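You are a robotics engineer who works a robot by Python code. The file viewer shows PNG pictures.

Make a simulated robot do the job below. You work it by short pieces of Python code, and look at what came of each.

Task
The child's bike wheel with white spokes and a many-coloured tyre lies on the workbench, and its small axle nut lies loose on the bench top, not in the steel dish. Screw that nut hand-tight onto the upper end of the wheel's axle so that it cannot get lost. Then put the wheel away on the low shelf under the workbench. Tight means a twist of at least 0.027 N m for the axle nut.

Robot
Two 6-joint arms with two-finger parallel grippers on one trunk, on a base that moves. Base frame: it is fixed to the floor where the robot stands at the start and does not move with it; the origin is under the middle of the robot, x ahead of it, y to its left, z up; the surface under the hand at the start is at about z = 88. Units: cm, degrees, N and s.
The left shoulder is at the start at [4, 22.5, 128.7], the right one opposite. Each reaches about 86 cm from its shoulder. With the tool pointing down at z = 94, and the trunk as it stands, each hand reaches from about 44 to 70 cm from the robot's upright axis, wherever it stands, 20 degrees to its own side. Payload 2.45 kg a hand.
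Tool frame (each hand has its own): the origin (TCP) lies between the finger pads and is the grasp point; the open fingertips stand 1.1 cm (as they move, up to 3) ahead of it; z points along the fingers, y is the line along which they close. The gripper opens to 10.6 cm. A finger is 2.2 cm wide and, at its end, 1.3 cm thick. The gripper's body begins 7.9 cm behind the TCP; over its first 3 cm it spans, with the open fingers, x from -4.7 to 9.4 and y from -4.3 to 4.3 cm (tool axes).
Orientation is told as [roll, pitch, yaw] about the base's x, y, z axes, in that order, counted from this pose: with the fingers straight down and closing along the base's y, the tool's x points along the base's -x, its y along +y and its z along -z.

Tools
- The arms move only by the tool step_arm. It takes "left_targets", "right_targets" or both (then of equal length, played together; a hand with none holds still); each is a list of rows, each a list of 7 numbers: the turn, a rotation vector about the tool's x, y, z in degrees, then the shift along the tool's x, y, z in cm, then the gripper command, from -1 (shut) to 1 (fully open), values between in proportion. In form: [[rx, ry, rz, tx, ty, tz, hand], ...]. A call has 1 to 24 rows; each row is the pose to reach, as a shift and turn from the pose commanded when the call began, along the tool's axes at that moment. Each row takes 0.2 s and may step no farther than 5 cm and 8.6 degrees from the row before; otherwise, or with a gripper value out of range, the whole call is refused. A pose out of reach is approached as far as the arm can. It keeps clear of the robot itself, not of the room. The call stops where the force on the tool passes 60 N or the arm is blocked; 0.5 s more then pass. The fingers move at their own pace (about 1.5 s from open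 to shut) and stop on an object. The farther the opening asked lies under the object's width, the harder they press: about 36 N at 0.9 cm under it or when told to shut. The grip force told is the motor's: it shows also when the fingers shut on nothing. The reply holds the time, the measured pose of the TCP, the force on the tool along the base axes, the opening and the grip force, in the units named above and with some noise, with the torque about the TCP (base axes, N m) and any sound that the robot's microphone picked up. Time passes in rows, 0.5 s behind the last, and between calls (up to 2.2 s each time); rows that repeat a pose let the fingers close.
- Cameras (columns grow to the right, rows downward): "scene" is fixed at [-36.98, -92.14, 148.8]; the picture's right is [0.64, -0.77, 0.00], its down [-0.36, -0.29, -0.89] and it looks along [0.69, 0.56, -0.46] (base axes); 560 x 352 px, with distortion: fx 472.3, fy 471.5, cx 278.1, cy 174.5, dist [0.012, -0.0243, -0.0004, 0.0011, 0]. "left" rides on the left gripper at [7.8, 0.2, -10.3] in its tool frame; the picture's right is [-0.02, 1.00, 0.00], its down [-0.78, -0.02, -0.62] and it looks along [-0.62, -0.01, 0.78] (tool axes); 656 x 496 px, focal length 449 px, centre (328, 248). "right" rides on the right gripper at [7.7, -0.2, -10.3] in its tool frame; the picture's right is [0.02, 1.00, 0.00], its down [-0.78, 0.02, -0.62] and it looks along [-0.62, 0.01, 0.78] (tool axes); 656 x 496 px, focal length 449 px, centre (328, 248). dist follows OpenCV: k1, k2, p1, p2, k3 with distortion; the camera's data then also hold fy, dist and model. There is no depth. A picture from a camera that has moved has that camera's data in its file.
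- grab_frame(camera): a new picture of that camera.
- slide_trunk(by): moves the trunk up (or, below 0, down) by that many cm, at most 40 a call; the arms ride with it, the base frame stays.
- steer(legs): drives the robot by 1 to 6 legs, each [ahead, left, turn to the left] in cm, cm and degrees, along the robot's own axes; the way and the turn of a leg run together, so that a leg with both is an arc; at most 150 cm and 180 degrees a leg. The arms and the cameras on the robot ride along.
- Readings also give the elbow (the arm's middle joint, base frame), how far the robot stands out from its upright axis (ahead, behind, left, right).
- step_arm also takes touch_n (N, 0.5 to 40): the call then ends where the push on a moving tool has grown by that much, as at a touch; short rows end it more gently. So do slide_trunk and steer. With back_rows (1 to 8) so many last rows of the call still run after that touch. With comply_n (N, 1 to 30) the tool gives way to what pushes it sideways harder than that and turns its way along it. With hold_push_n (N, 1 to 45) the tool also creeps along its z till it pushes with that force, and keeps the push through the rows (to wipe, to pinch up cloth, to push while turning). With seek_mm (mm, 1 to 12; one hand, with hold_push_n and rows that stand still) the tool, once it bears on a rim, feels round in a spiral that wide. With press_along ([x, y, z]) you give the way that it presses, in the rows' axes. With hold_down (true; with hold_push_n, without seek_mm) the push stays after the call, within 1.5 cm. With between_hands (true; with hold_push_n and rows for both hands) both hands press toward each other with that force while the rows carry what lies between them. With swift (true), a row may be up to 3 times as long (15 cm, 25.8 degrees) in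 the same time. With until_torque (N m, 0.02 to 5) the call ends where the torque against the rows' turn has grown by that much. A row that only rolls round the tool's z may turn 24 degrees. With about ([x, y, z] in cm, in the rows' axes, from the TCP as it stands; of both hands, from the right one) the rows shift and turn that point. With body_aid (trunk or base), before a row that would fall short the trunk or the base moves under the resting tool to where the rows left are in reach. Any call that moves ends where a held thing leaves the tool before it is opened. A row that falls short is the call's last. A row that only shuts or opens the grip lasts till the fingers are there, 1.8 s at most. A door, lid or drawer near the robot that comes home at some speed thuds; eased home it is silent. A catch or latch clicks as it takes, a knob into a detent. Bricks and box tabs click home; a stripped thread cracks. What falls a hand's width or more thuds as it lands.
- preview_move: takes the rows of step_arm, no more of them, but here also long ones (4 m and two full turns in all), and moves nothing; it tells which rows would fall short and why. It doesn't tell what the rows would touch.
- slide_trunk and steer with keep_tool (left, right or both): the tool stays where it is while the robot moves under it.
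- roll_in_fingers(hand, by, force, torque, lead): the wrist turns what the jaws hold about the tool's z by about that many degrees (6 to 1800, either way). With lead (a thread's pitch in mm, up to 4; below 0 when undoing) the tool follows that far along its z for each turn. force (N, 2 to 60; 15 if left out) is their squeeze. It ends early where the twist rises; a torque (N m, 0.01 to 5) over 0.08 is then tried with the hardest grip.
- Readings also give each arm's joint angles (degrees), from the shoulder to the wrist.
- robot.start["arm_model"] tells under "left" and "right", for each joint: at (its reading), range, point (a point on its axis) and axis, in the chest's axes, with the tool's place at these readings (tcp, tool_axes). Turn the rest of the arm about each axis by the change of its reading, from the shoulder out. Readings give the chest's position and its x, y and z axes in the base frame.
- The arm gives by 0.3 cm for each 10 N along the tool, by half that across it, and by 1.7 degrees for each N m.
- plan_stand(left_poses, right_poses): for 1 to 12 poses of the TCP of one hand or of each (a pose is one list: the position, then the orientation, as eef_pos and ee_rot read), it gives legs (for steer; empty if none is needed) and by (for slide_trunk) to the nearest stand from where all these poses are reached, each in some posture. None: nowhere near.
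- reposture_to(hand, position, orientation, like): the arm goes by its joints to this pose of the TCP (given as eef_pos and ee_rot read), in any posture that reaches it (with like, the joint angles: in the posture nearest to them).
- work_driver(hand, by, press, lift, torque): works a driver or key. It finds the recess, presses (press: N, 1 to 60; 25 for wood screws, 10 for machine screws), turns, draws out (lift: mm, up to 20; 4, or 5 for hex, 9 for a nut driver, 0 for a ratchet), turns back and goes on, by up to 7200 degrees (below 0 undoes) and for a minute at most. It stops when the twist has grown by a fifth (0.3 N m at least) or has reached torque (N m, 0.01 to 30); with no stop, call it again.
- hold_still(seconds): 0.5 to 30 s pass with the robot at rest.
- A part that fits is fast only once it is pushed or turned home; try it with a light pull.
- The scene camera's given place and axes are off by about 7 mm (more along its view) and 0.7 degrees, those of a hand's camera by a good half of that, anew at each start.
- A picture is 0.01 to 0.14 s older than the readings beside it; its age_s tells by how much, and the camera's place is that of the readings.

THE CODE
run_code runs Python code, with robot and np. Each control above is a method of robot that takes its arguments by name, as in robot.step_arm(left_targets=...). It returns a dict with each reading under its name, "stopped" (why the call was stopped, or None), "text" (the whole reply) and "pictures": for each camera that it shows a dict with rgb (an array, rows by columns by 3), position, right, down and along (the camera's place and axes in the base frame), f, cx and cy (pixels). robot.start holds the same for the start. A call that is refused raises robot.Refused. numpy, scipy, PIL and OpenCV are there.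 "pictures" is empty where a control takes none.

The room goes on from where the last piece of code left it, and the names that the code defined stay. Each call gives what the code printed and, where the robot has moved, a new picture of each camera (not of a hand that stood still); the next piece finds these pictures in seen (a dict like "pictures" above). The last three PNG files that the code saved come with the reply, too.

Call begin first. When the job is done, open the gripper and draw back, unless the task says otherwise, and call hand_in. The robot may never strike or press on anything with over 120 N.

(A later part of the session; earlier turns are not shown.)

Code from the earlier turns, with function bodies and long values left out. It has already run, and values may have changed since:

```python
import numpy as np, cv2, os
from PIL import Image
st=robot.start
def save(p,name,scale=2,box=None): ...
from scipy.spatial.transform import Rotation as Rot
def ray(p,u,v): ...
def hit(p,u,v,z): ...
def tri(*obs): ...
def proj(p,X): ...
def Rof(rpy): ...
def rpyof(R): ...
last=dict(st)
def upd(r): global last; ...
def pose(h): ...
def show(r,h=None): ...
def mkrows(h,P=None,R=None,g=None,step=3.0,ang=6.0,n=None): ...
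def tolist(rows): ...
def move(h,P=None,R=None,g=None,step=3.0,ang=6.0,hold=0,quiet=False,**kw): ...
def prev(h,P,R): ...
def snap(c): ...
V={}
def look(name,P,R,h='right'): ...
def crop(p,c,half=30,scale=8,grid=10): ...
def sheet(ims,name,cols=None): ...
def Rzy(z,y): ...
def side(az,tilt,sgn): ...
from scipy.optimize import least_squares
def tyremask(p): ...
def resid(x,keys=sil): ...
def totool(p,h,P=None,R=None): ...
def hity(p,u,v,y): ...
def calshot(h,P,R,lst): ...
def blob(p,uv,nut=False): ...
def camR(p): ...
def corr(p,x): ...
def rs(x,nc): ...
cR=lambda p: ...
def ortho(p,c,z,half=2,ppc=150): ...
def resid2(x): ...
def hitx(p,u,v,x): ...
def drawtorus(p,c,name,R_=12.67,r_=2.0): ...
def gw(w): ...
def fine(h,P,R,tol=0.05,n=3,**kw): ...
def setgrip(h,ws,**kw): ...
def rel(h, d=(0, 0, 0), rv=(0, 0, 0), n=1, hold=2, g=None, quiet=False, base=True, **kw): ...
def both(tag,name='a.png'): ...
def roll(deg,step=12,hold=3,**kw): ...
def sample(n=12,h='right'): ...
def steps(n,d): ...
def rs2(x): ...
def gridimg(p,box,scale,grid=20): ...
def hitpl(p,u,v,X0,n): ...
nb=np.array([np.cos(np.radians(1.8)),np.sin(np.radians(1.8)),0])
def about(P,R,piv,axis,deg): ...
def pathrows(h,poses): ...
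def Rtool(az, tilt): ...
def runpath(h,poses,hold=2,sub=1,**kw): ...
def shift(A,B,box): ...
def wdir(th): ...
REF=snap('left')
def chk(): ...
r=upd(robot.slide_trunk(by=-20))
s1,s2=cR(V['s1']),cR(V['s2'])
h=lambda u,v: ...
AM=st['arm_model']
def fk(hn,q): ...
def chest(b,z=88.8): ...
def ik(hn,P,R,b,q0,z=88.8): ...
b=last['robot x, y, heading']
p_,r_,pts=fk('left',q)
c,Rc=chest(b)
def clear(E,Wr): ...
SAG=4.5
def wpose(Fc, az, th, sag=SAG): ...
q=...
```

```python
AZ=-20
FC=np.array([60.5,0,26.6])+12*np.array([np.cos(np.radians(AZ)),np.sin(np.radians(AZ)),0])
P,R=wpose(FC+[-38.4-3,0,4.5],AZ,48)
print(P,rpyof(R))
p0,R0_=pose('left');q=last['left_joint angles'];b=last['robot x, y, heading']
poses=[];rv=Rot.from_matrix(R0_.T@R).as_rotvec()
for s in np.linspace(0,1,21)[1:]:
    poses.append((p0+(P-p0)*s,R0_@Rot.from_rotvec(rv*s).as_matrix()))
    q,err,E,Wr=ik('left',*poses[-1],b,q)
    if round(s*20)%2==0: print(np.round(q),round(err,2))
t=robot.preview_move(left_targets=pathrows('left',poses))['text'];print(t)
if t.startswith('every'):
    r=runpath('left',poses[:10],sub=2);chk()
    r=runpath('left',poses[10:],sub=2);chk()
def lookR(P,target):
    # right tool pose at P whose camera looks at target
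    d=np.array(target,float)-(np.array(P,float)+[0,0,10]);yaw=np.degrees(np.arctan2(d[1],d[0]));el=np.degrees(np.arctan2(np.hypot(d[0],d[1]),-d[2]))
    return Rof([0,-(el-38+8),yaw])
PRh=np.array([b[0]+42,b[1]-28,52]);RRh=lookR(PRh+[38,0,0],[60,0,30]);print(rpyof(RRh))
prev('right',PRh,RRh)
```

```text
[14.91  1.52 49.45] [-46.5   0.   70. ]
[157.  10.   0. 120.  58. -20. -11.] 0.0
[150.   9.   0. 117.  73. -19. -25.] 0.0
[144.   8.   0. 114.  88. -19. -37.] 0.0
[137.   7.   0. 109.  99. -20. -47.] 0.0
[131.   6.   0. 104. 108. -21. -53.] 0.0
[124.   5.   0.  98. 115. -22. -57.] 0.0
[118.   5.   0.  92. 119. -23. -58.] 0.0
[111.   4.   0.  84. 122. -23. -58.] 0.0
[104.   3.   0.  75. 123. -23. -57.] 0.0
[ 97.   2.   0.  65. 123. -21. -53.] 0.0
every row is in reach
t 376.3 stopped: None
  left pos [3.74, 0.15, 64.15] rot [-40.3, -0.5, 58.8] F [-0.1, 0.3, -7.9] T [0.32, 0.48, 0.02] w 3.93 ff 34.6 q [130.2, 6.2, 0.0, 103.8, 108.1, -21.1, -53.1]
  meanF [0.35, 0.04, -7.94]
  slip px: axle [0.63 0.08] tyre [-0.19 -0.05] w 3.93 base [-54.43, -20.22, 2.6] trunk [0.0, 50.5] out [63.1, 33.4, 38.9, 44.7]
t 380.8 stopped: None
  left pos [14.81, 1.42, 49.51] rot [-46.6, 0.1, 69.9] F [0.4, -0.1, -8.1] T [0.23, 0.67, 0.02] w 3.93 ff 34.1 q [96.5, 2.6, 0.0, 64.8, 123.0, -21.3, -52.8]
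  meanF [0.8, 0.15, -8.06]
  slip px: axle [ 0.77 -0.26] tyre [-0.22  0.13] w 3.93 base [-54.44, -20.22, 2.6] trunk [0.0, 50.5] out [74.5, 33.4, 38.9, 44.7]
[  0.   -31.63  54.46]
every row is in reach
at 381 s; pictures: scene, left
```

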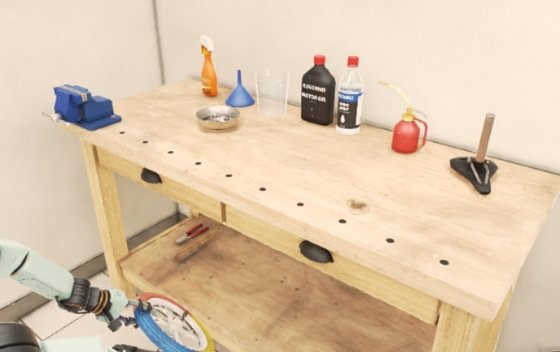

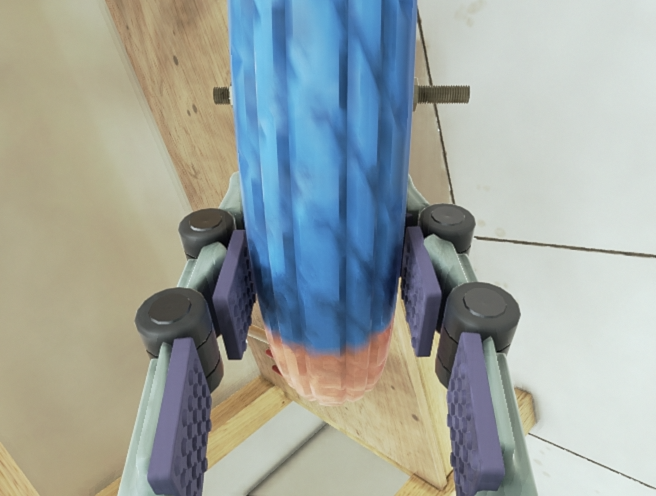

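```python
move('right',PRh,RRh,hold=1)
print(last['right_elbow'],last['stands out'])
r=upd(robot.steer(legs=[[24,0,0]]));show(r);chk()
print(last['left_elbow'],last['right_elbow'])
V['s3']=snap('right');save(V['s3'],'a.png',2);save(snap('scene'),'b.png',3)
```

```text
t 383.9 stopped: None
  right pos [-12.68, -48.17, 52.01] rot [-0.1, -31.8, 54.7] F [0.0, 0.0, 0.4] T [-0.01, 0.0, -0.02] w 10.6 ff 0.2 q [125.9, 51.2, 0.0, 117.0, -104.9, 4.6, 8.4]
[-30.33, -67.07, 98.53] [74.5, 33.4, 38.9, 55.7]
t 388.2 stopped: None
  left pos [38.51, 2.84, 49.56] rot [-46.7, -0.2, 70.3] F [-0.3, -0.6, -8.6] T [0.25, 0.64, 0.0] w 3.93 ff 34.5 q [96.4, 2.5, 0.0, 64.8, 124.3, -21.4, -54.2]
  right pos [11.3, -46.91, 52.02] rot [0.1, -31.7, 54.7] F [1.1, 0.2, -0.1] T [-0.01, 0.01, 0.04] w 10.6 ff 0.0 q [126.0, 51.3, 0.0, 116.9, -107.1, 4.5, 10.6]
  slip px: axle [0.98 0.05] tyre [-0.22  0.15] w 3.93 base [-30.9, -19.04, 2.5] trunk [-0.2, 50.4] out [74.6, 34.4, 38.9, 55.7]
[4.64, 6.62, 89.75] [-6.17, -65.92, 98.54]
at 388 s; pictures: scene, right, left, a.png, b.png
```

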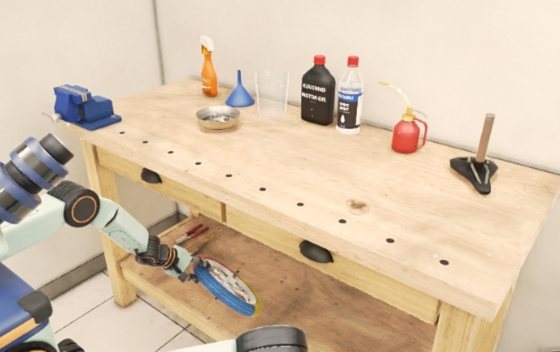

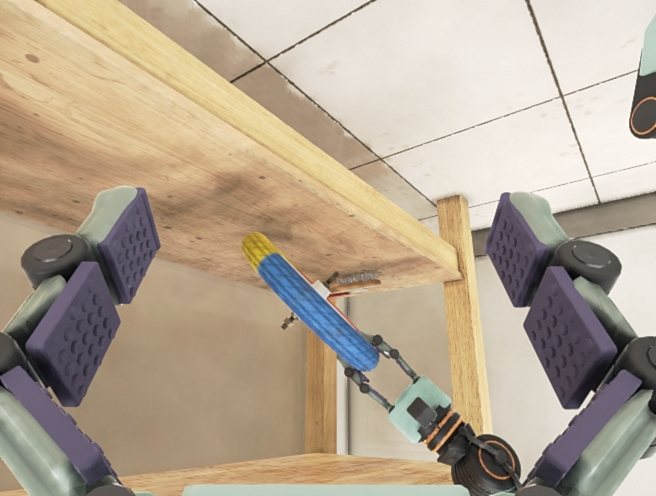

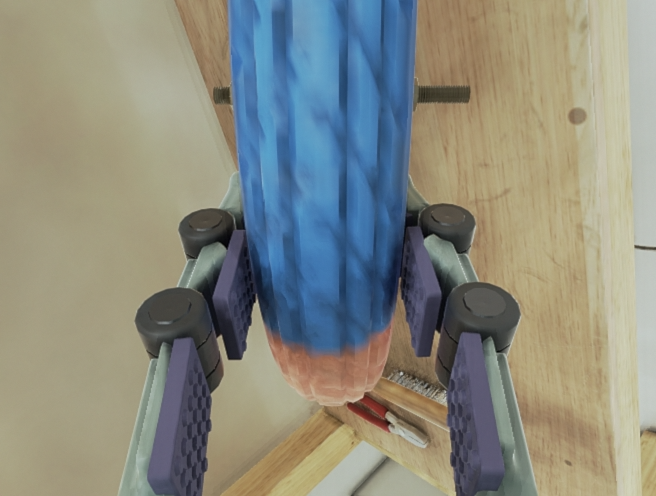

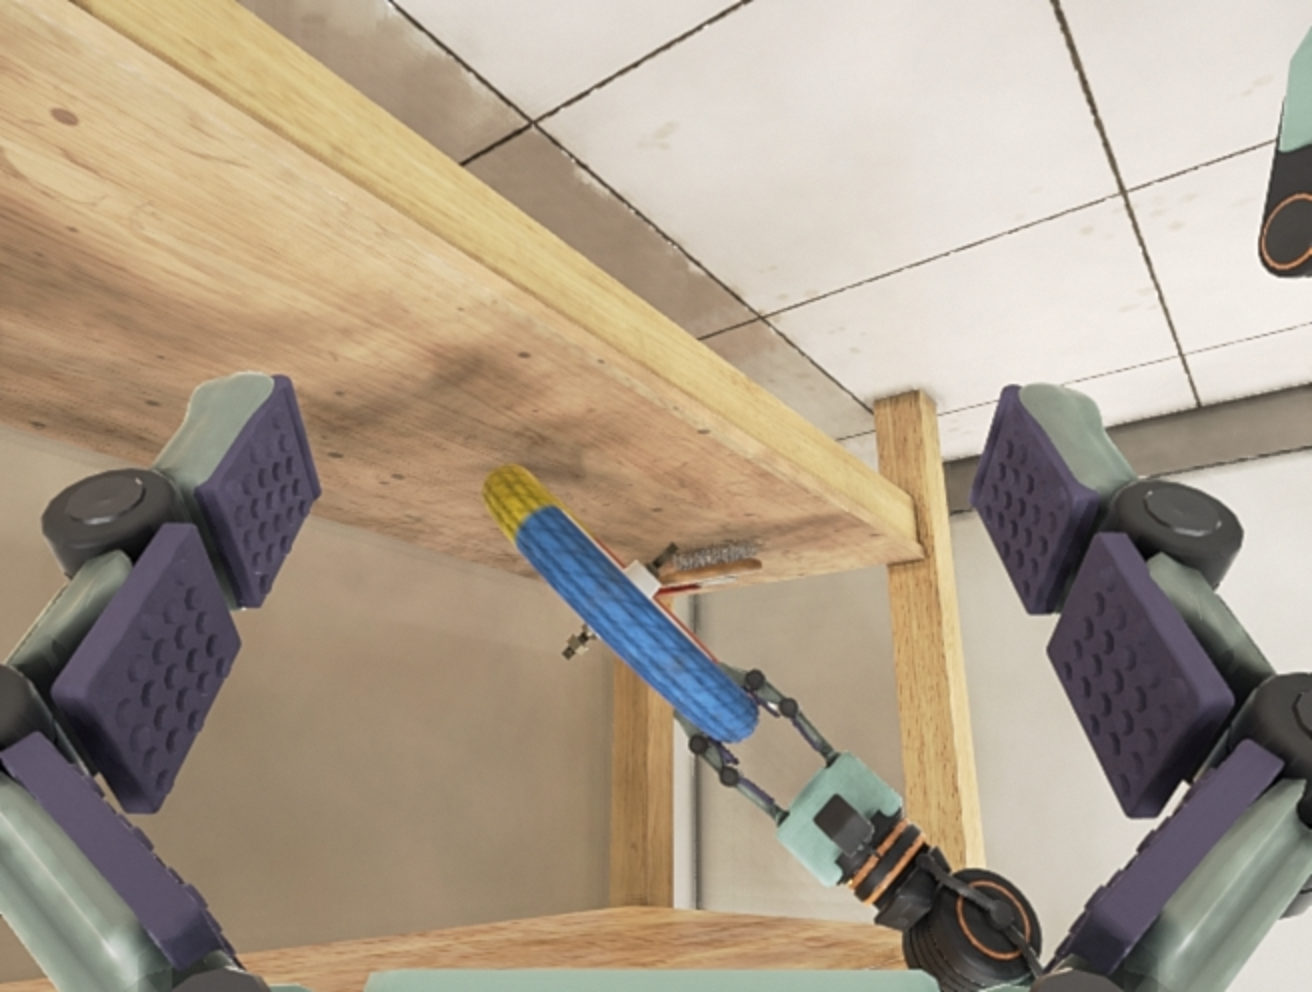

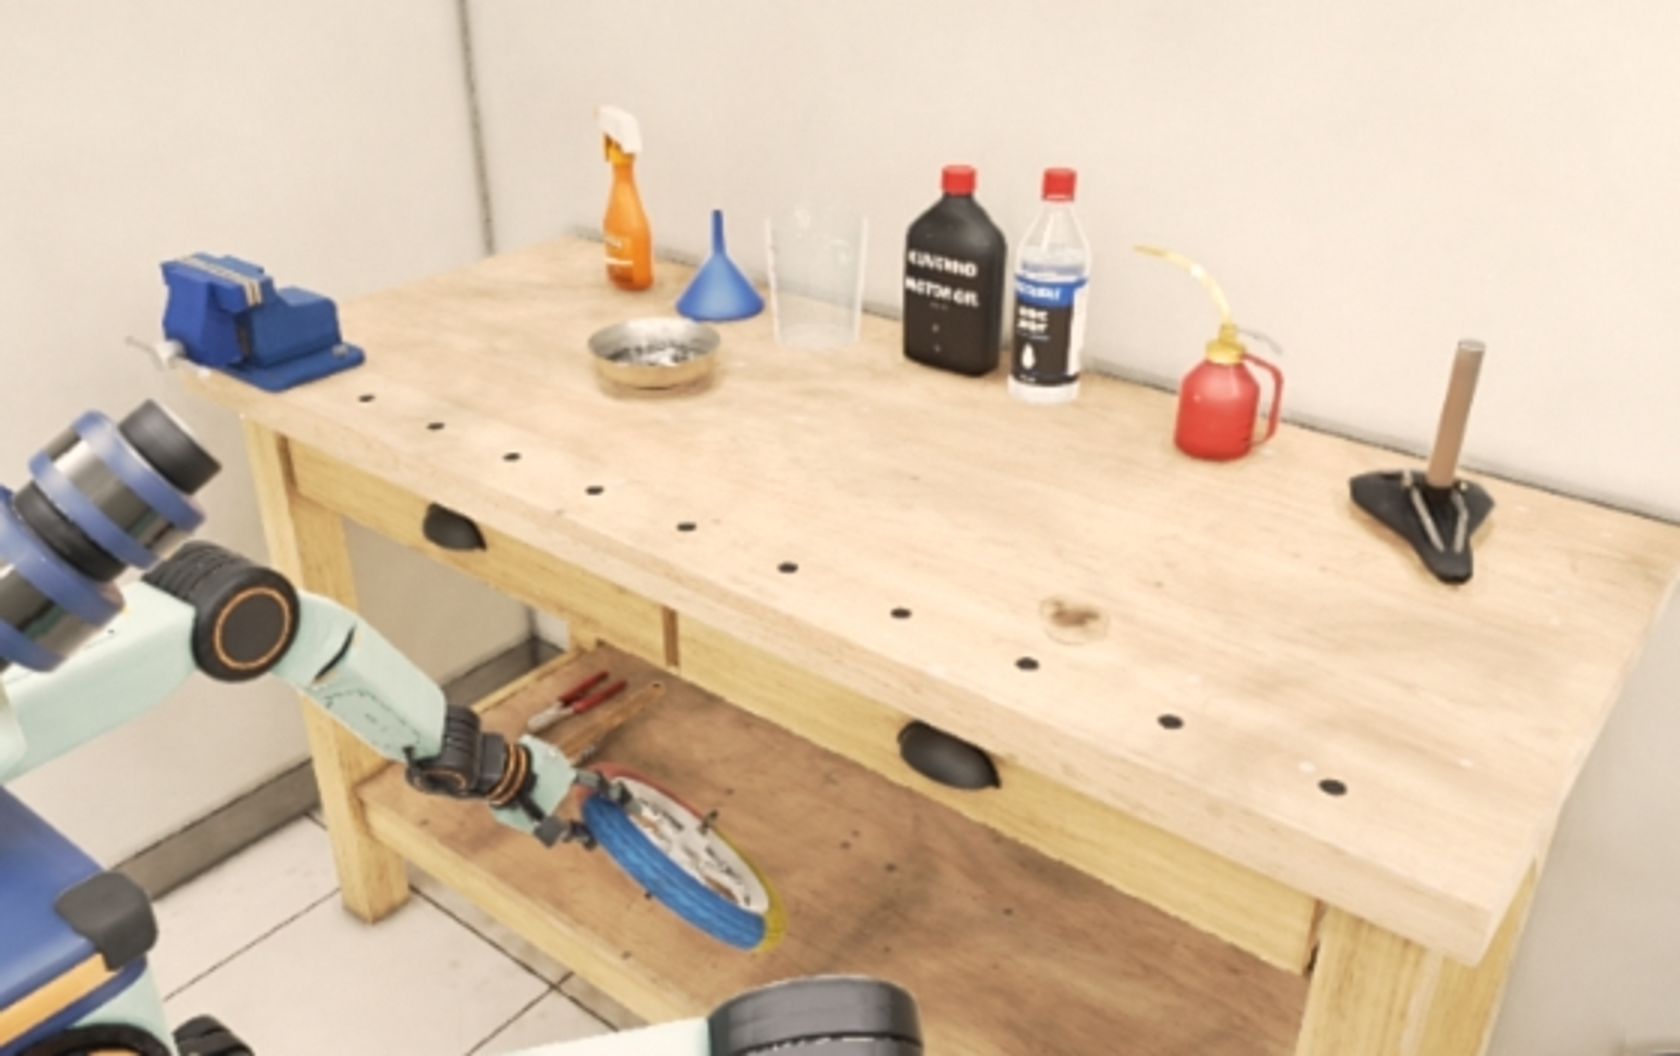

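```python
def curF(sag=SAG):
    P,R=pose('left');z=R[:,2];az=np.degrees(np.arctan2(z[1],z[0]));th=np.degrees(-np.arcsin(z[2]))+sag
    a=np.radians(az);t=np.radians(th);d=np.array([np.cos(a)*np.cos(t),np.sin(a)*np.cos(t),-np.sin(t)])
    return P-z*0.65+25.3*d,az,th
F0_,az0,th0=curF();print(F0_,az0,th0)
F1=np.array([56.5,-3.5,29.0])
poses=[wpose(F0_+(F1-F0_)*s,az0,th0+(35-th0)*s) for s in np.linspace(0,1,11)[1:]]
t=robot.preview_move(left_targets=pathrows('left',poses))['text'];print(t)
if t.startswith('every'):
    r=runpath('left',poses,sub=2,hold=3);chk();print(curF(),last['left_elbow'])
save(snap('right'),'a.png',2)
```

```text
[54.08 -2.68 31.26] -19.511530596770186 47.79967105820685
every row is in reach
t 392.9 stopped: None
  left pos [37.45, 3.28, 43.12] rot [-59.2, 0.0, 70.6] F [-0.3, 0.0, -8.1] T [0.3, 0.77, -0.01] w 3.93 ff 34.4 q [81.7, 3.9, 0.0, 56.4, 141.8, -38.0, -71.6]
  meanF [-0.04, 0.25, -7.88]
  slip px: axle [1.65 0.19] tyre [-0.15  0.47] w 3.93 base [-30.87, -19.04, 2.5] trunk [-0.2, 50.4] out [73.3, 34.4, 38.9, 55.7]
(array([56.4 , -3.39, 28.83]), np.float64(-19.400000000000016), np.float64(35.300000000000004)) [3.93, 7.31, 81.26]
at 393 s; pictures: scene, left, a.png
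```

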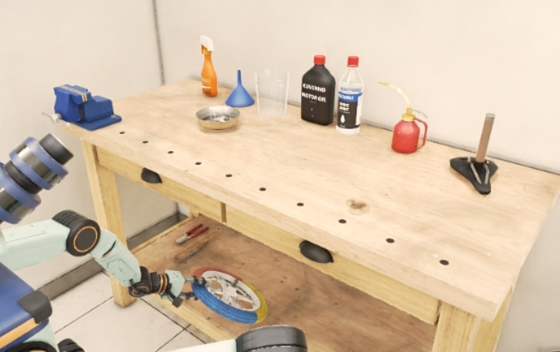

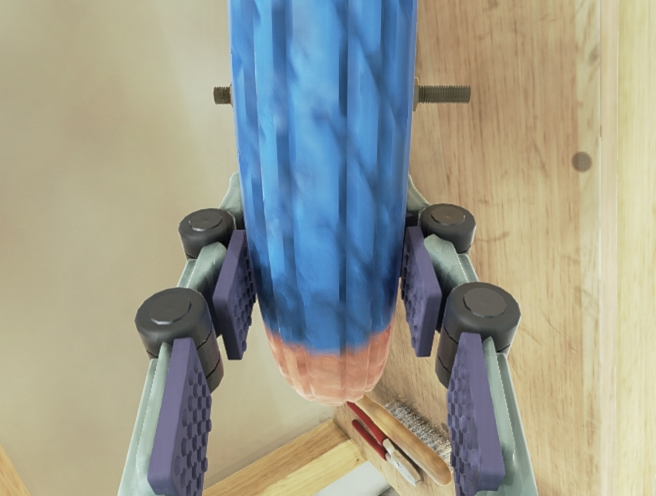

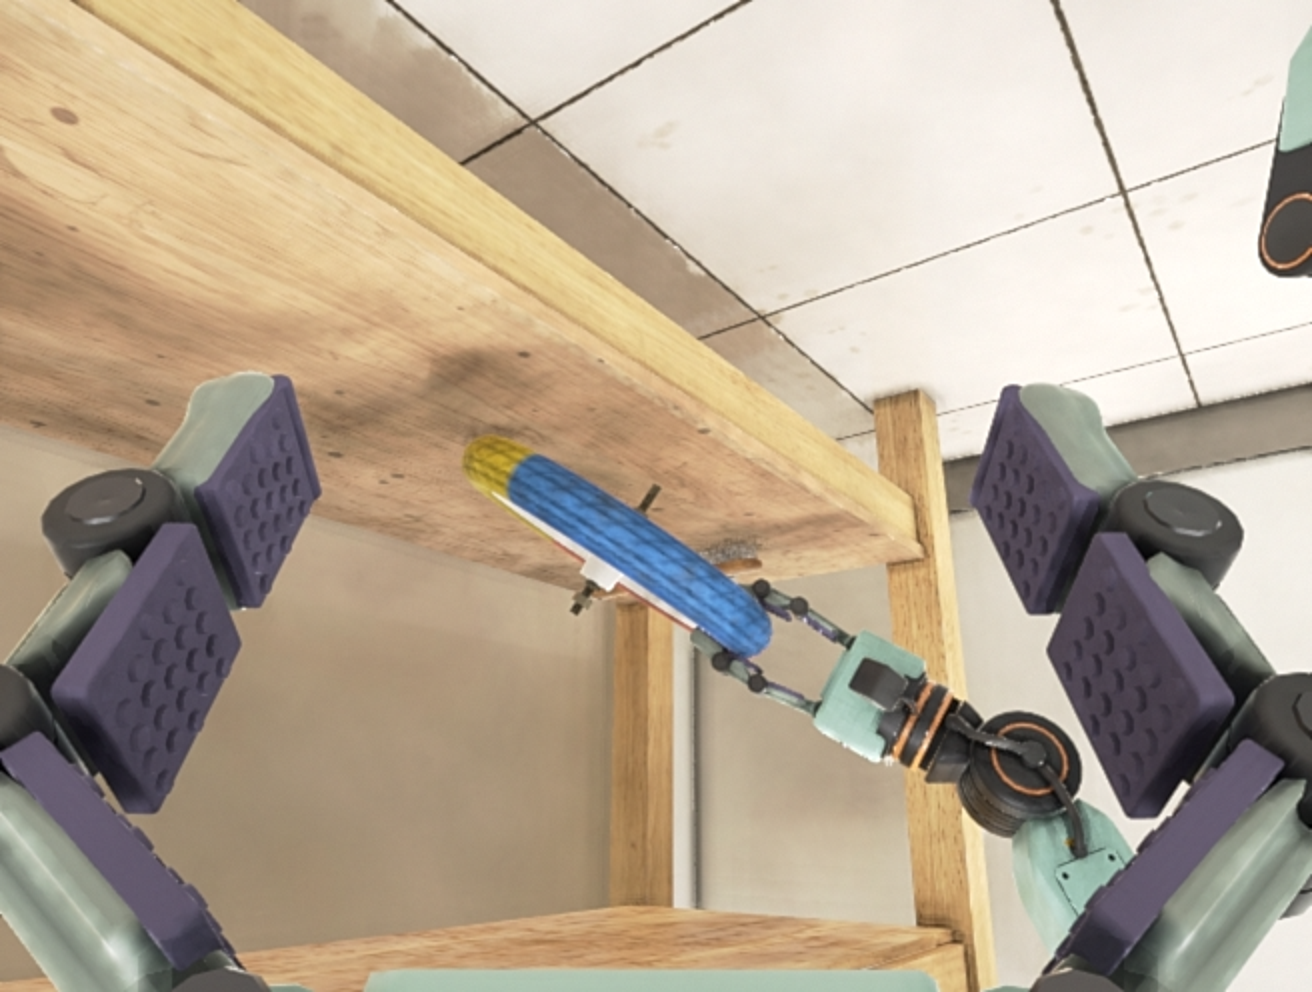

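```python
F0_,az0,th0=curF()
F1=np.array([56.0,-3.5,29.4])
poses=[wpose(F0_+(F1-F0_)*s,az0,th0+(28-th0)*s) for s in np.linspace(0,1,8)[1:]]
t=robot.preview_move(left_targets=pathrows('left',poses))['text'];print(t)
if t.startswith('every'):
    r=runpath('left',poses,sub=2,hold=3);B=chk();print(curF(),last['left_elbow'])
    if abs(shift(REF,B,(425,80,475,108))[0])<6 and r['left_mean force'][2]<-7:
        r=upd(robot.steer(legs=[[17,-0.7,0]],touch_n=10));show(r);chk();print(curF(),last['left_elbow'])
save(snap('right'),'a.png',2);save(snap('scene'),'b.png',3)
```

```text
every row is in reach
t 397.1 stopped: None
  left pos [35.45, 3.83, 40.98] rot [-66.8, 0.2, 70.5] F [-0.6, 0.6, -8.0] T [0.32, 0.87, -0.02] w 3.93 ff 34.4 q [74.9, 5.1, 0.0, 53.4, 145.3, -48.8, -75.4]
  meanF [0.0, -0.04, -8.31]
  slip px: axle [1.46 0.31] tyre [-0.58 -0.09] w 3.93 base [-30.87, -19.04, 2.5] trunk [-0.2, 50.4] out [71.2, 34.4, 38.9, 55.7]
(array([55.99, -3.48, 29.48]), np.float64(-19.58571987145681), np.float64(27.699850390421076)) [2.32, 7.82, 77.48]
t 401.6 stopped: None
  left pos [52.34, 3.94, 40.96] rot [-66.8, -0.1, 70.5] F [0.1, -0.4, -7.2] T [0.3, 0.81, -0.01] w 3.85 ff 34.2 q [75.1, 5.0, 0.0, 53.6, 145.6, -48.8, -75.9]
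  right pos [28.19, -46.72, 52.27] rot [-0.1, -31.8, 54.9] F [-0.2, -0.6, 0.6] T [0.02, 0.01, -0.01] w 10.6 ff 0.1 q [126.0, 51.2, 0.0, 116.9, -107.3, 4.5, 10.9]
  slip px: axle [0.7  0.03] tyre [-1.91 -1.96] w 3.85 base [-13.78, -19.08, 2.8] trunk [-0.2, 50.4] out [71.3, 34.5, 39.0, 55.7]
(array([72.9 , -3.32, 29.46]), np.float64(-19.457139975008758), np.float64(27.6999625975611)) [19.18, 7.86, 77.97]
at 402 s; pictures: scene, right, left, a.png, b.png
```

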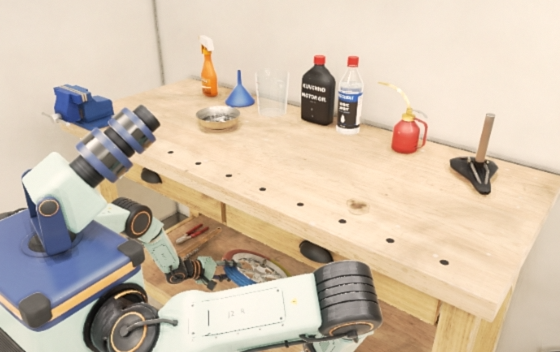

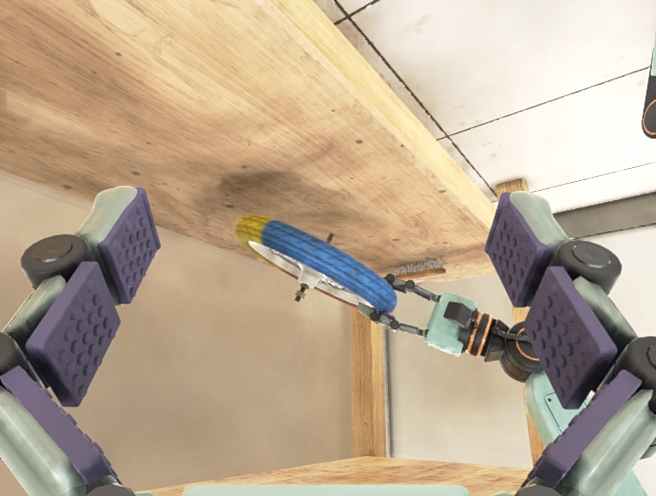

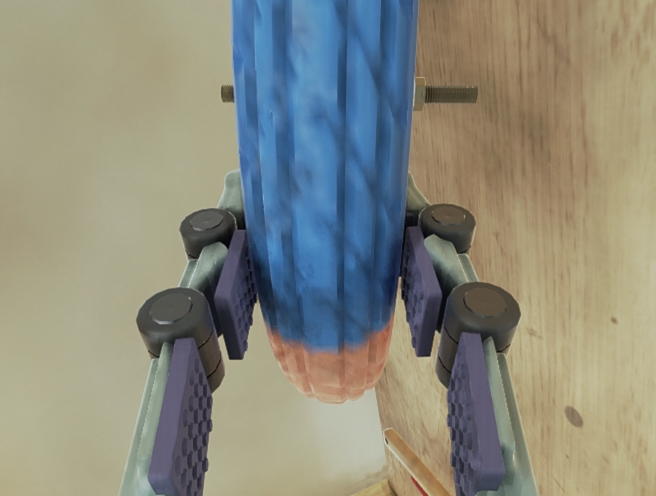

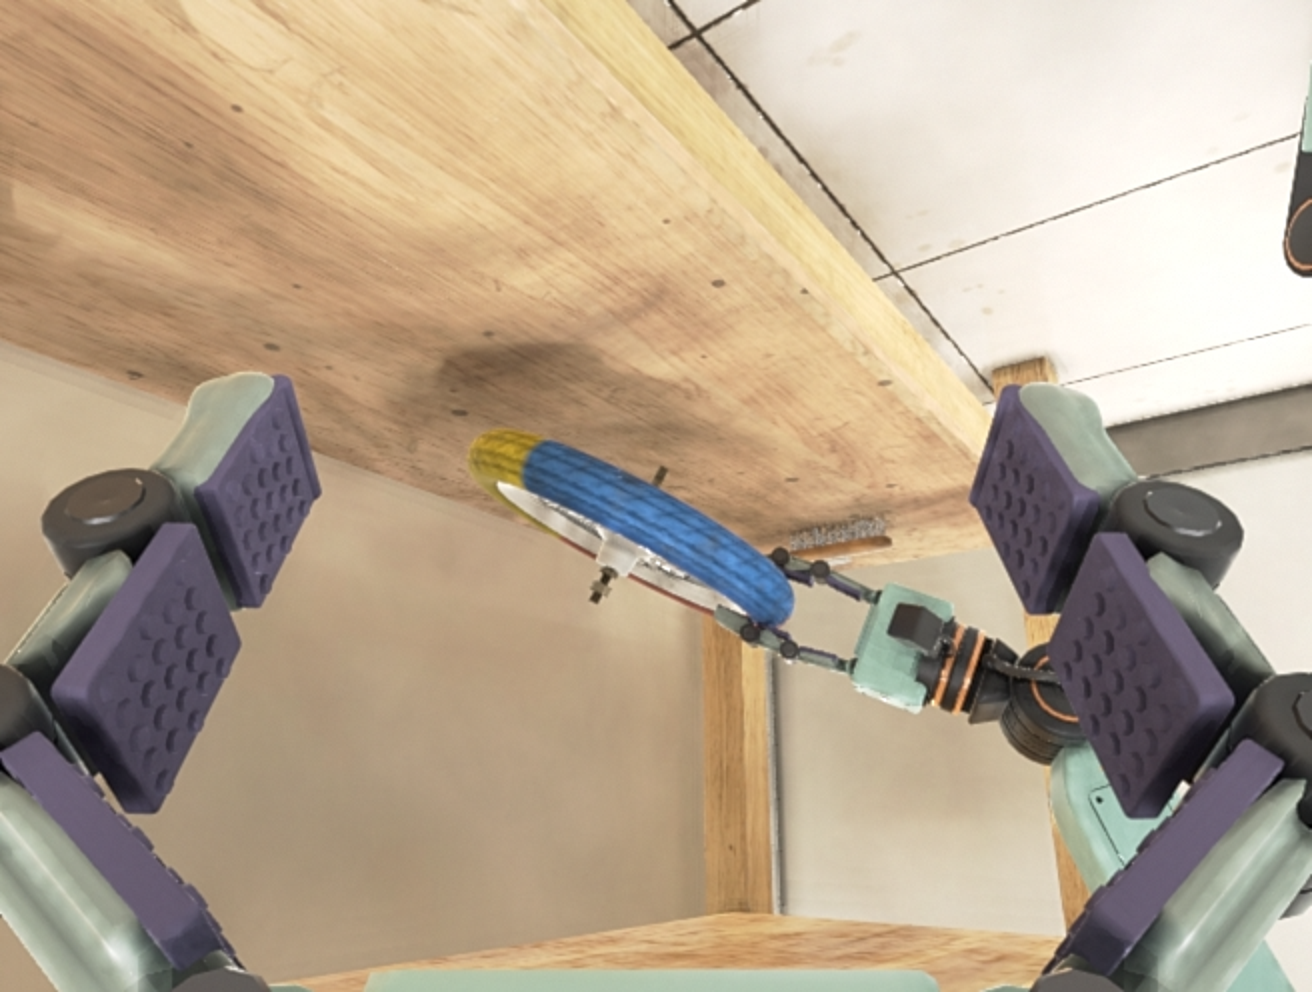

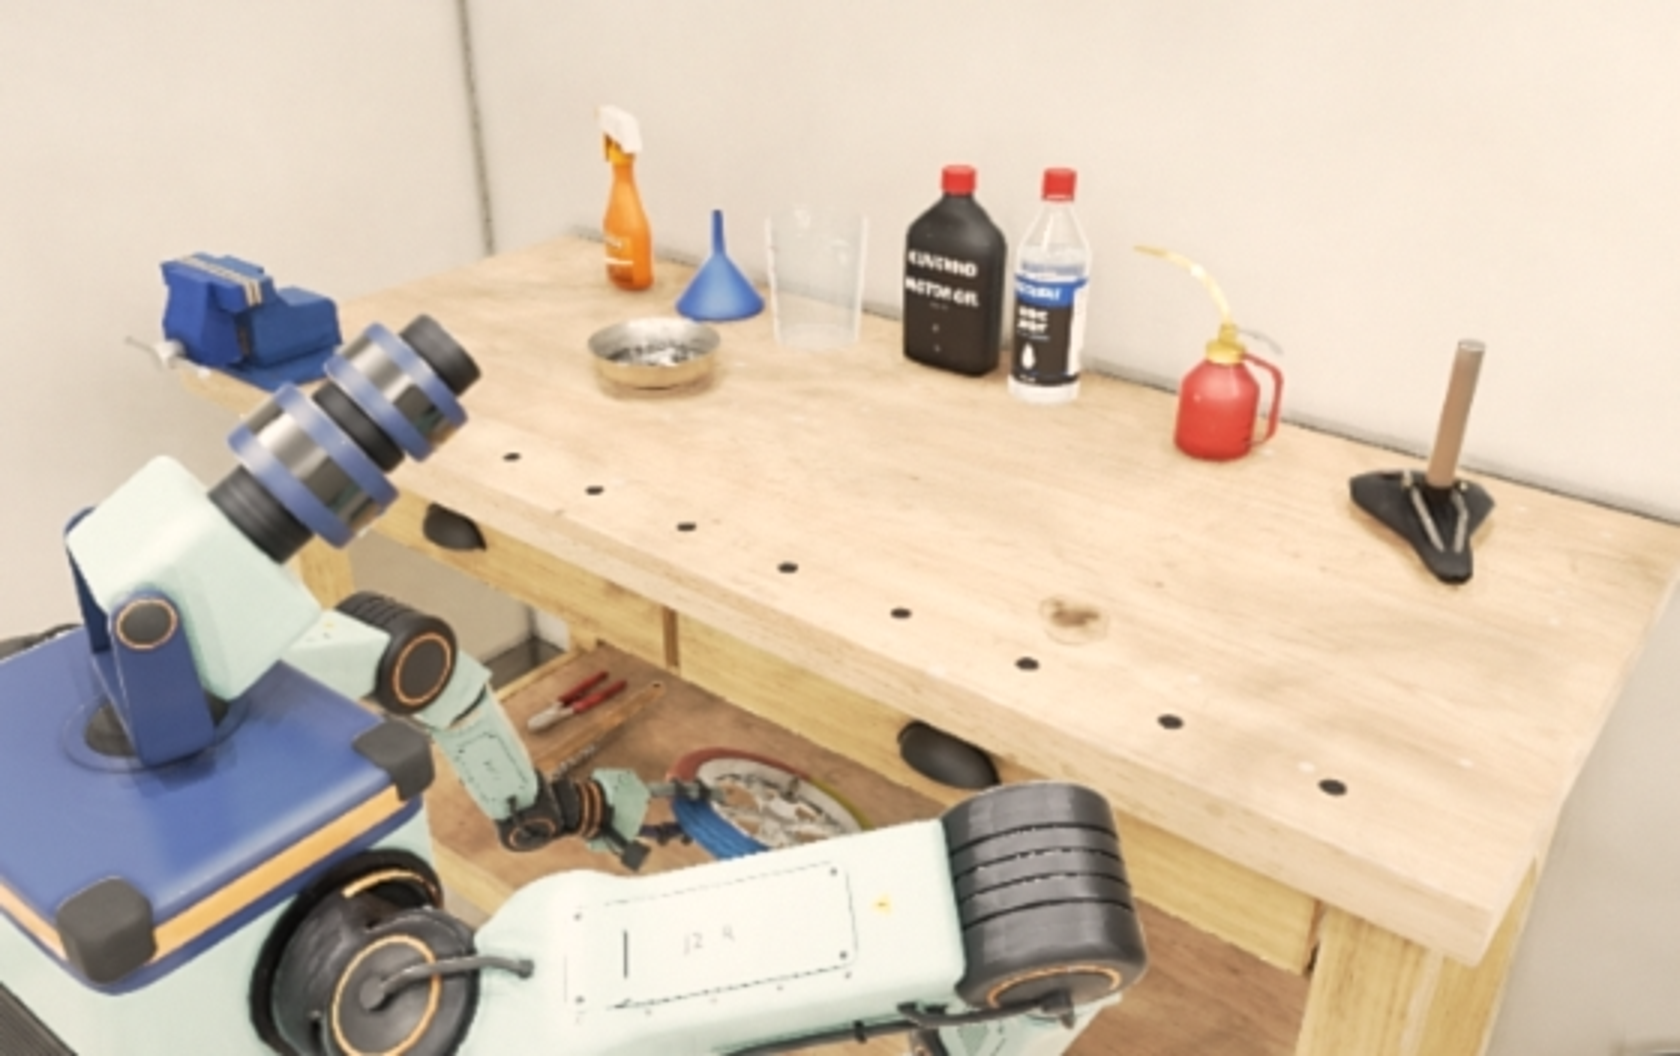

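```python
SAG=6.3
F0_,az0,th0=curF(SAG);print(F0_,th0)
F1=np.array([72.0,-3.4,27.6])
poses=[wpose(F0_+(F1-F0_)*s,az0,th0+(25-th0)*s,SAG) for s in np.linspace(0,1,6)[1:]]
fin=[wpose([72,-3.4,26.5],az0,th,SAG) for th in (25,22,19,18)]
t=robot.preview_move(left_targets=pathrows('left',poses+fin))['text'];print(t)
r=runpath('left',poses,sub=2,hold=3,touch_n=3);print(curF(SAG))
if not r['stopped']:
    r=rel('left',[0,0,-1.8],n=18,hold=0,touch_n=2.5)
r=upd(robot.hold_still(seconds=0.8));print(r['left_mean force'],r['left_ft_torque'],curF(SAG))
save(snap('right'),'a.png',3,(190,130,560,400))
```

```text
[72.54 -3.2  28.76] 29.4999625975611
left hand would fall short: row 8, 9 (row 8: the arm is stretched; short by 0.5 cm and 1.0 degrees; no clear posture reaches the last pose from here; it does with the base 10.0 cm ahead and 0.0 to the left; with body_aid the robot looks for a place from which the rows are in reach)
t 404.3 stopped: None
  left pos [50.84, 3.89, 38.04] rot [-71.0, 0.0, 70.6] F [-0.2, -0.6, -8.4] T [0.28, 0.85, 0.02] w 3.85 ff 34.2 q [66.2, 4.9, 0.0, 44.5, 147.0, -53.1, -75.9]
  meanF [0.1, 0.2, -7.84]
(array([71.83, -3.5 , 27.44]), np.float64(-19.400000000000013), np.float64(25.300000000000008))
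t 408.6 stopped: stopped in row 18 (left hand): the force on the tool changed by as much as was asked; the commanded pose now lies on the row's line, as far along as the tool got
  left pos [50.74, 3.96, 36.47] rot [-71.6, -0.1, 70.7] F [0.3, 0.5, -6.9] T [0.23, 0.54, 0.01] w 3.85 ff 34.8 q [60.7, 4.8, 0.0, 35.6, 146.1, -50.8, -73.5]
[0.06, -0.23, -6.84] [0.26, 0.56, 0.02] (array([71.86, -3.42, 26.1 ]), np.float64(-19.233469020147815), np.float64(24.699883881403753))
at 409 s; pictures: scene, left, a.png
```

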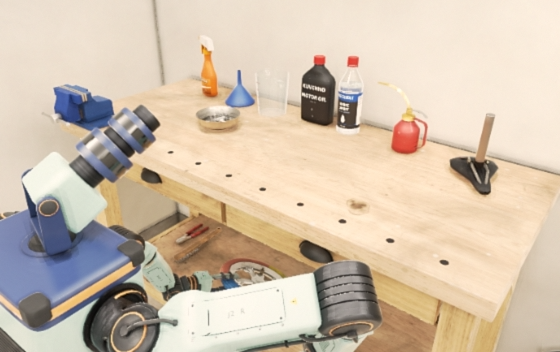

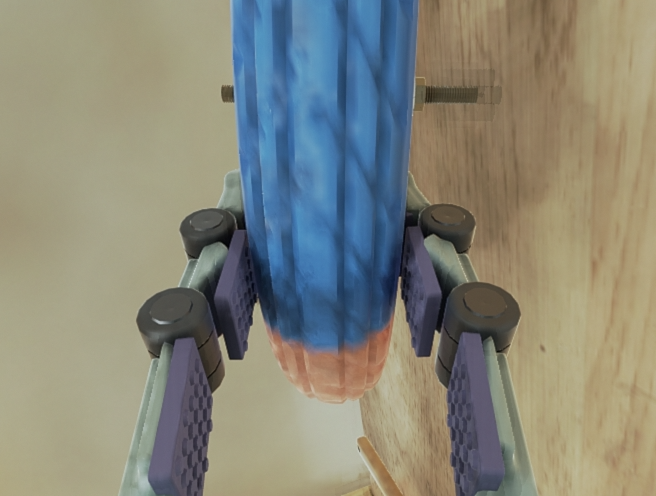

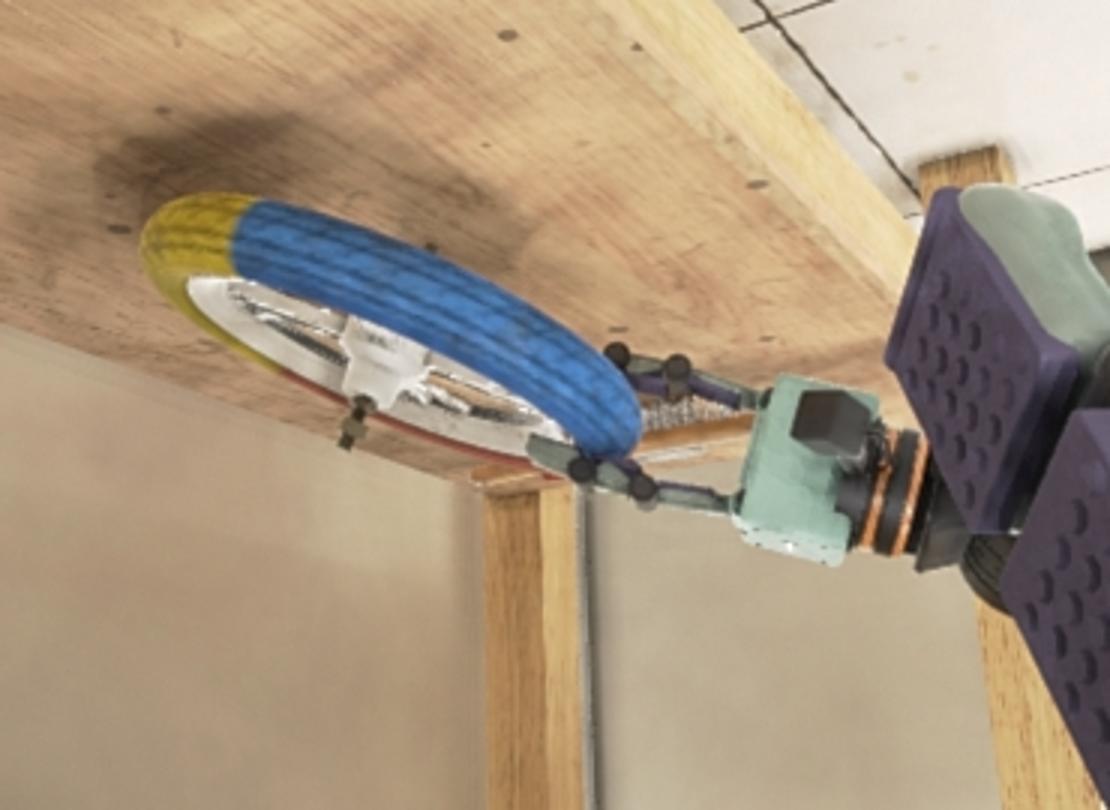

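```python
F0_,az0,th0=curF(SAG);tilt=th0-SAG
poses=[wpose(F0_,az0,th,th-tilt) for th in np.arange(th0-0.5,17.4,-0.5)]
t=robot.preview_move(left_targets=pathrows('left',poses))['text'];print(t,len(poses))
for k in (3,6,8,10):
    r=runpath('left',[poses[k]],sub=4,hold=4)
    print(k,r['left_ft_torque'])
    if r['stopped'] or r['left_mean force'][2]>1.0: break
save(snap('right'),'a.png',3,(190,130,560,400))
```

```text
every row is in reach 14
t 411.0 stopped: None
  left pos [50.58, 4.1, 35.77] rot [-72.5, 0.1, 70.5] F [2.3, -0.7, -5.2] T [0.09, 0.04, 0.03] w 3.8 ff 35.2 q [57.5, 4.9, 0.0, 31.1, 145.8, -50.7, -72.4]
  meanF [0.99, -0.07, -4.93]
3 [0.09, 0.04, 0.03]
t 412.7 stopped: None
  left pos [50.05, 4.11, 35.01] rot [-71.5, 0.0, 70.9] F [2.1, 0.2, -4.8] T [0.07, 0.07, 0.02] w 3.91 ff 34.4 q [56.7, 4.8, 0.0, 30.5, 146.0, -50.0, -72.5]
  meanF [1.66, -0.2, -4.21]
6 [0.07, 0.07, 0.02]
t 414.4 stopped: None
  left pos [50.06, 4.21, 34.67] rot [-71.6, 0.2, 70.8] F [-1.4, -0.3, -4.2] T [0.1, 0.07, -0.01] w 3.91 ff 34.9 q [55.5, 4.8, 0.0, 28.5, 145.4, -49.3, -71.7]
  meanF [-0.83, -0.02, -4.29]
8 [0.1, 0.07, -0.01]
t 416.1 stopped: None
  left pos [49.91, 4.28, 34.48] rot [-72.1, 0.3, 70.5] F [-3.2, 0.9, 3.8] T [-0.1, 0.07, -0.12] w 3.89 ff 34.6 q [53.3, 5.0, 0.0, 24.7, 144.4, -48.6, -69.9]
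  meanF [-3.33, 0.29, 4.15]
10 [-0.1, 0.07, -0.12]
at 416 s; pictures: scene, left, a.png
```

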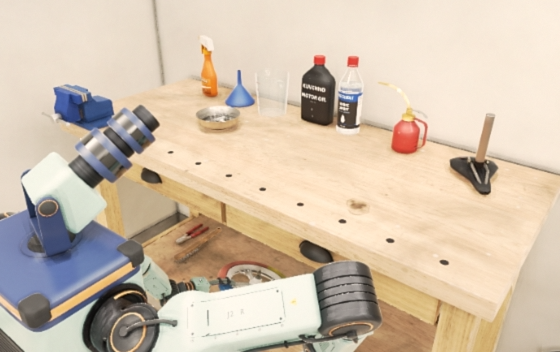

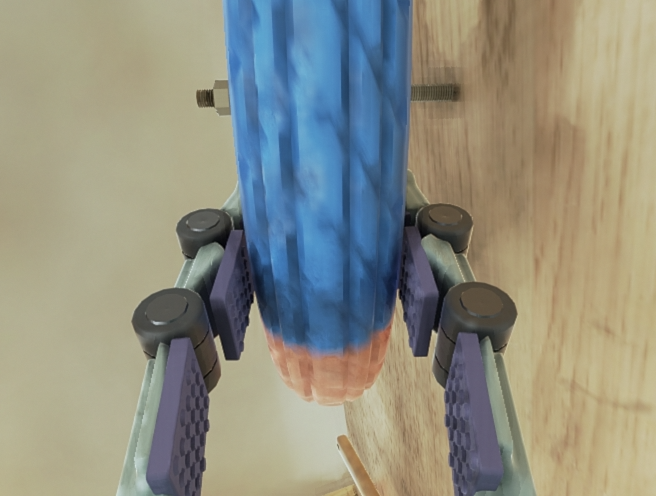

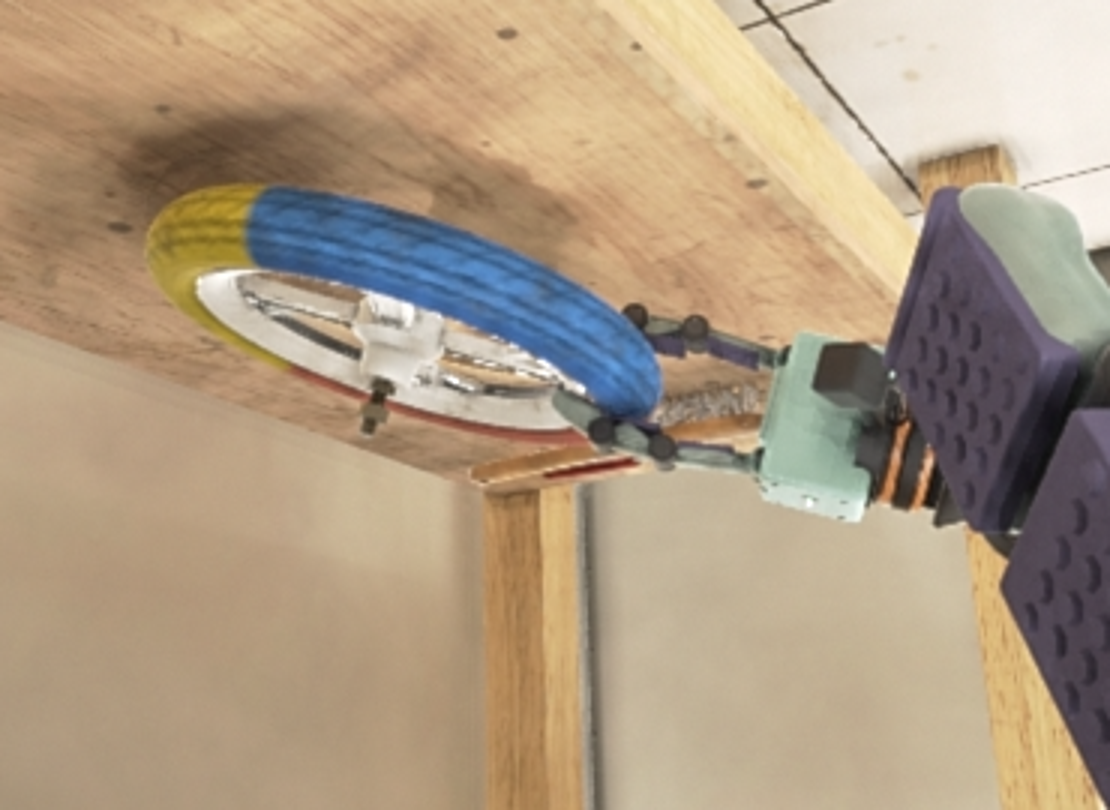

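```python
r=rel('left',[-0.04,0,0.1],n=2,hold=3);print(r['left_mean force'])
A=snap('left')
r=setgrip('left',[3.0,3.4,3.75,4.1,4.1,4.5,4.5,5.0,5.5,6.2,7.0,7.0,7.0])
B=snap('left')
r=upd(robot.hold_still(seconds=3));show(r,'left');print(r['left_mean force'])
Cc=snap('left')
sheet([Image.fromarray(p['rgb']) for p in (A,B,Cc,snap('right'))],'a.png',2)
```

```text
t 417.2 stopped: None
  left pos [49.87, 4.23, 34.45] rot [-72.0, 0.0, 70.7] F [-0.2, -0.7, 1.8] T [-0.02, -0.09, 0.02] w 3.89 ff 34.5 q [53.7, 4.9, 0.0, 25.6, 145.1, -48.9, -70.8]
[-0.13, -0.37, 1.74]
t 421.6 stopped: None
  left pos [49.71, 4.29, 34.28] rot [-70.5, -0.1, 70.8] F [-0.1, -0.2, 0.3] T [-0.02, 0.01, 0.01] w 6.9 ff 0.1 q [55.3, 4.9, 0.0, 28.3, 145.0, -48.3, -71.6]
t 424.6 stopped: None
  left pos [49.72, 4.27, 34.28] rot [-70.5, -0.1, 70.8] F [0.7, 0.1, 0.2] T [-0.01, -0.01, 0.02] w 6.9 ff 0.1 q [55.3, 4.9, 0.0, 28.3, 145.0, -48.3, -71.6]
[0.01, -0.07, -0.08]
at 425 s; pictures: scene, left, a.png
```

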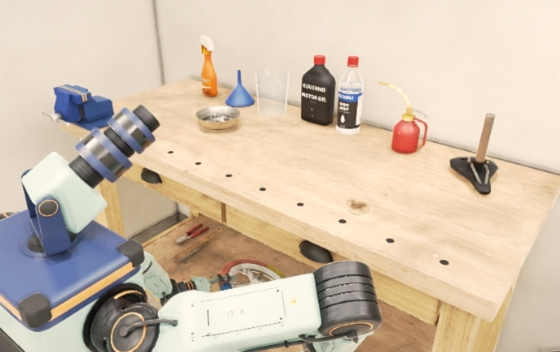

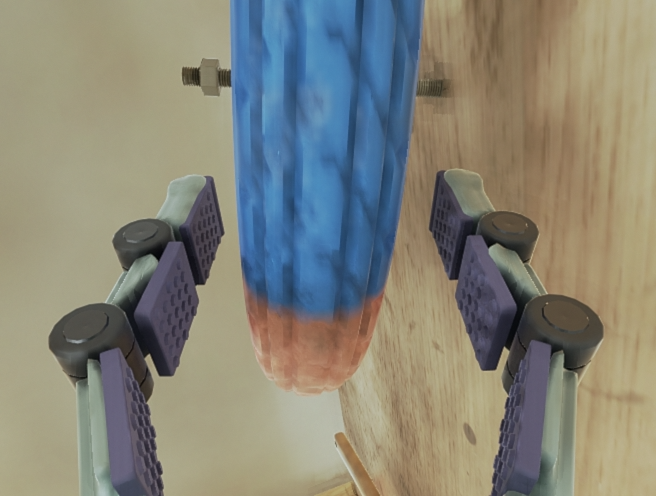

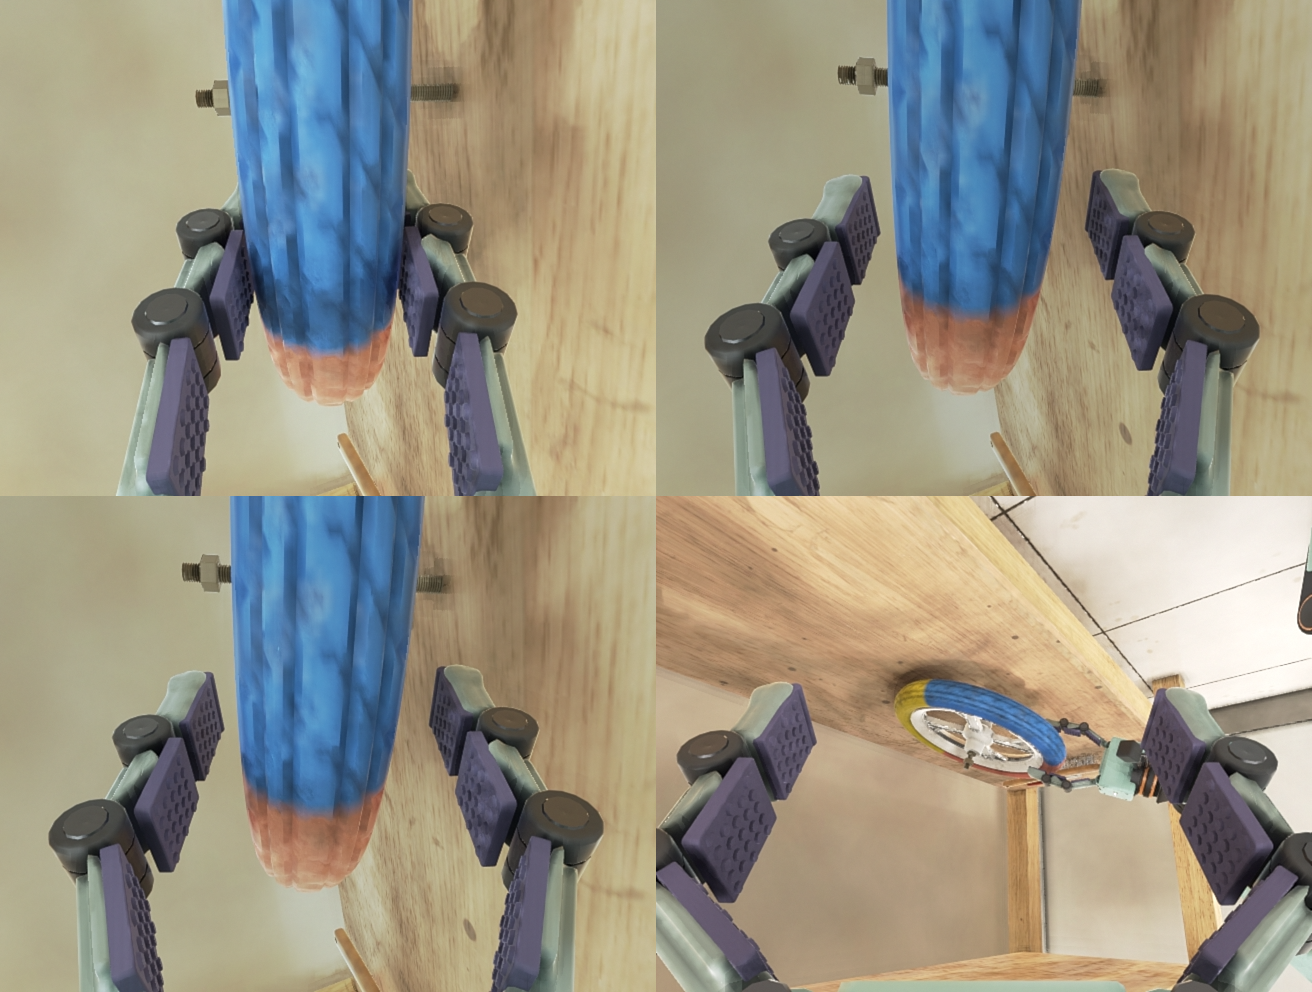

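```python
P,R=pose('left')
r=move('left',P-R[:,2]*8,R,step=0.8,hold=1,touch_n=5)
if not r['stopped']:
    r=move('left',P-R[:,2]*17+[0,0,2],R,g=1.0,step=1.5,hold=2)
    A=snap('left');B=snap('right')
    r=upd(robot.steer(legs=[[-22,0,0]]));show(r)
    r=upd(robot.hold_still(seconds=3))
    L=snap('left');Rr=snap('right')
    sheet([Image.fromarray(p['rgb']) for p in (A,B,L,Rr)],'a.png',2)
    save(snap('scene'),'b.png',3)
```

```text
t 428.3 stopped: None
  left pos [42.79, 6.75, 36.84] rot [-70.5, -0.1, 70.8] F [0.1, -1.0, 0.0] T [0.01, 0.03, 0.02] w 6.96 ff 0.0 q [69.4, 9.4, 0.0, 63.6, 147.2, -67.1, -83.8]
t 430.1 stopped: None
  left pos [34.57, 9.67, 42.03] rot [-70.5, -0.2, 70.8] F [0.0, 1.2, -1.0] T [-0.04, 0.0, -0.02] w 10.6 ff 0.1 q [79.9, 18.8, 0.0, 90.6, 140.4, -80.4, -94.5]
t 434.3 stopped: None
  left pos [12.18, 8.58, 42.17] rot [-70.6, -0.1, 70.7] F [0.1, -0.6, -0.8] T [0.01, -0.01, 0.01] w 10.6 ff 0.1 q [79.9, 18.9, 0.0, 90.8, 140.3, -80.5, -94.5]
  right pos [5.93, -47.88, 52.1] rot [-0.2, -31.7, 54.8] F [-0.5, 0.3, 0.3] T [0.01, -0.05, -0.01] w 10.6 ff 0.1 q [126.0, 51.1, 0.0, 116.9, -106.9, 4.5, 10.5]
at 437 s; pictures: scene, right, left, a.png, b.png
```

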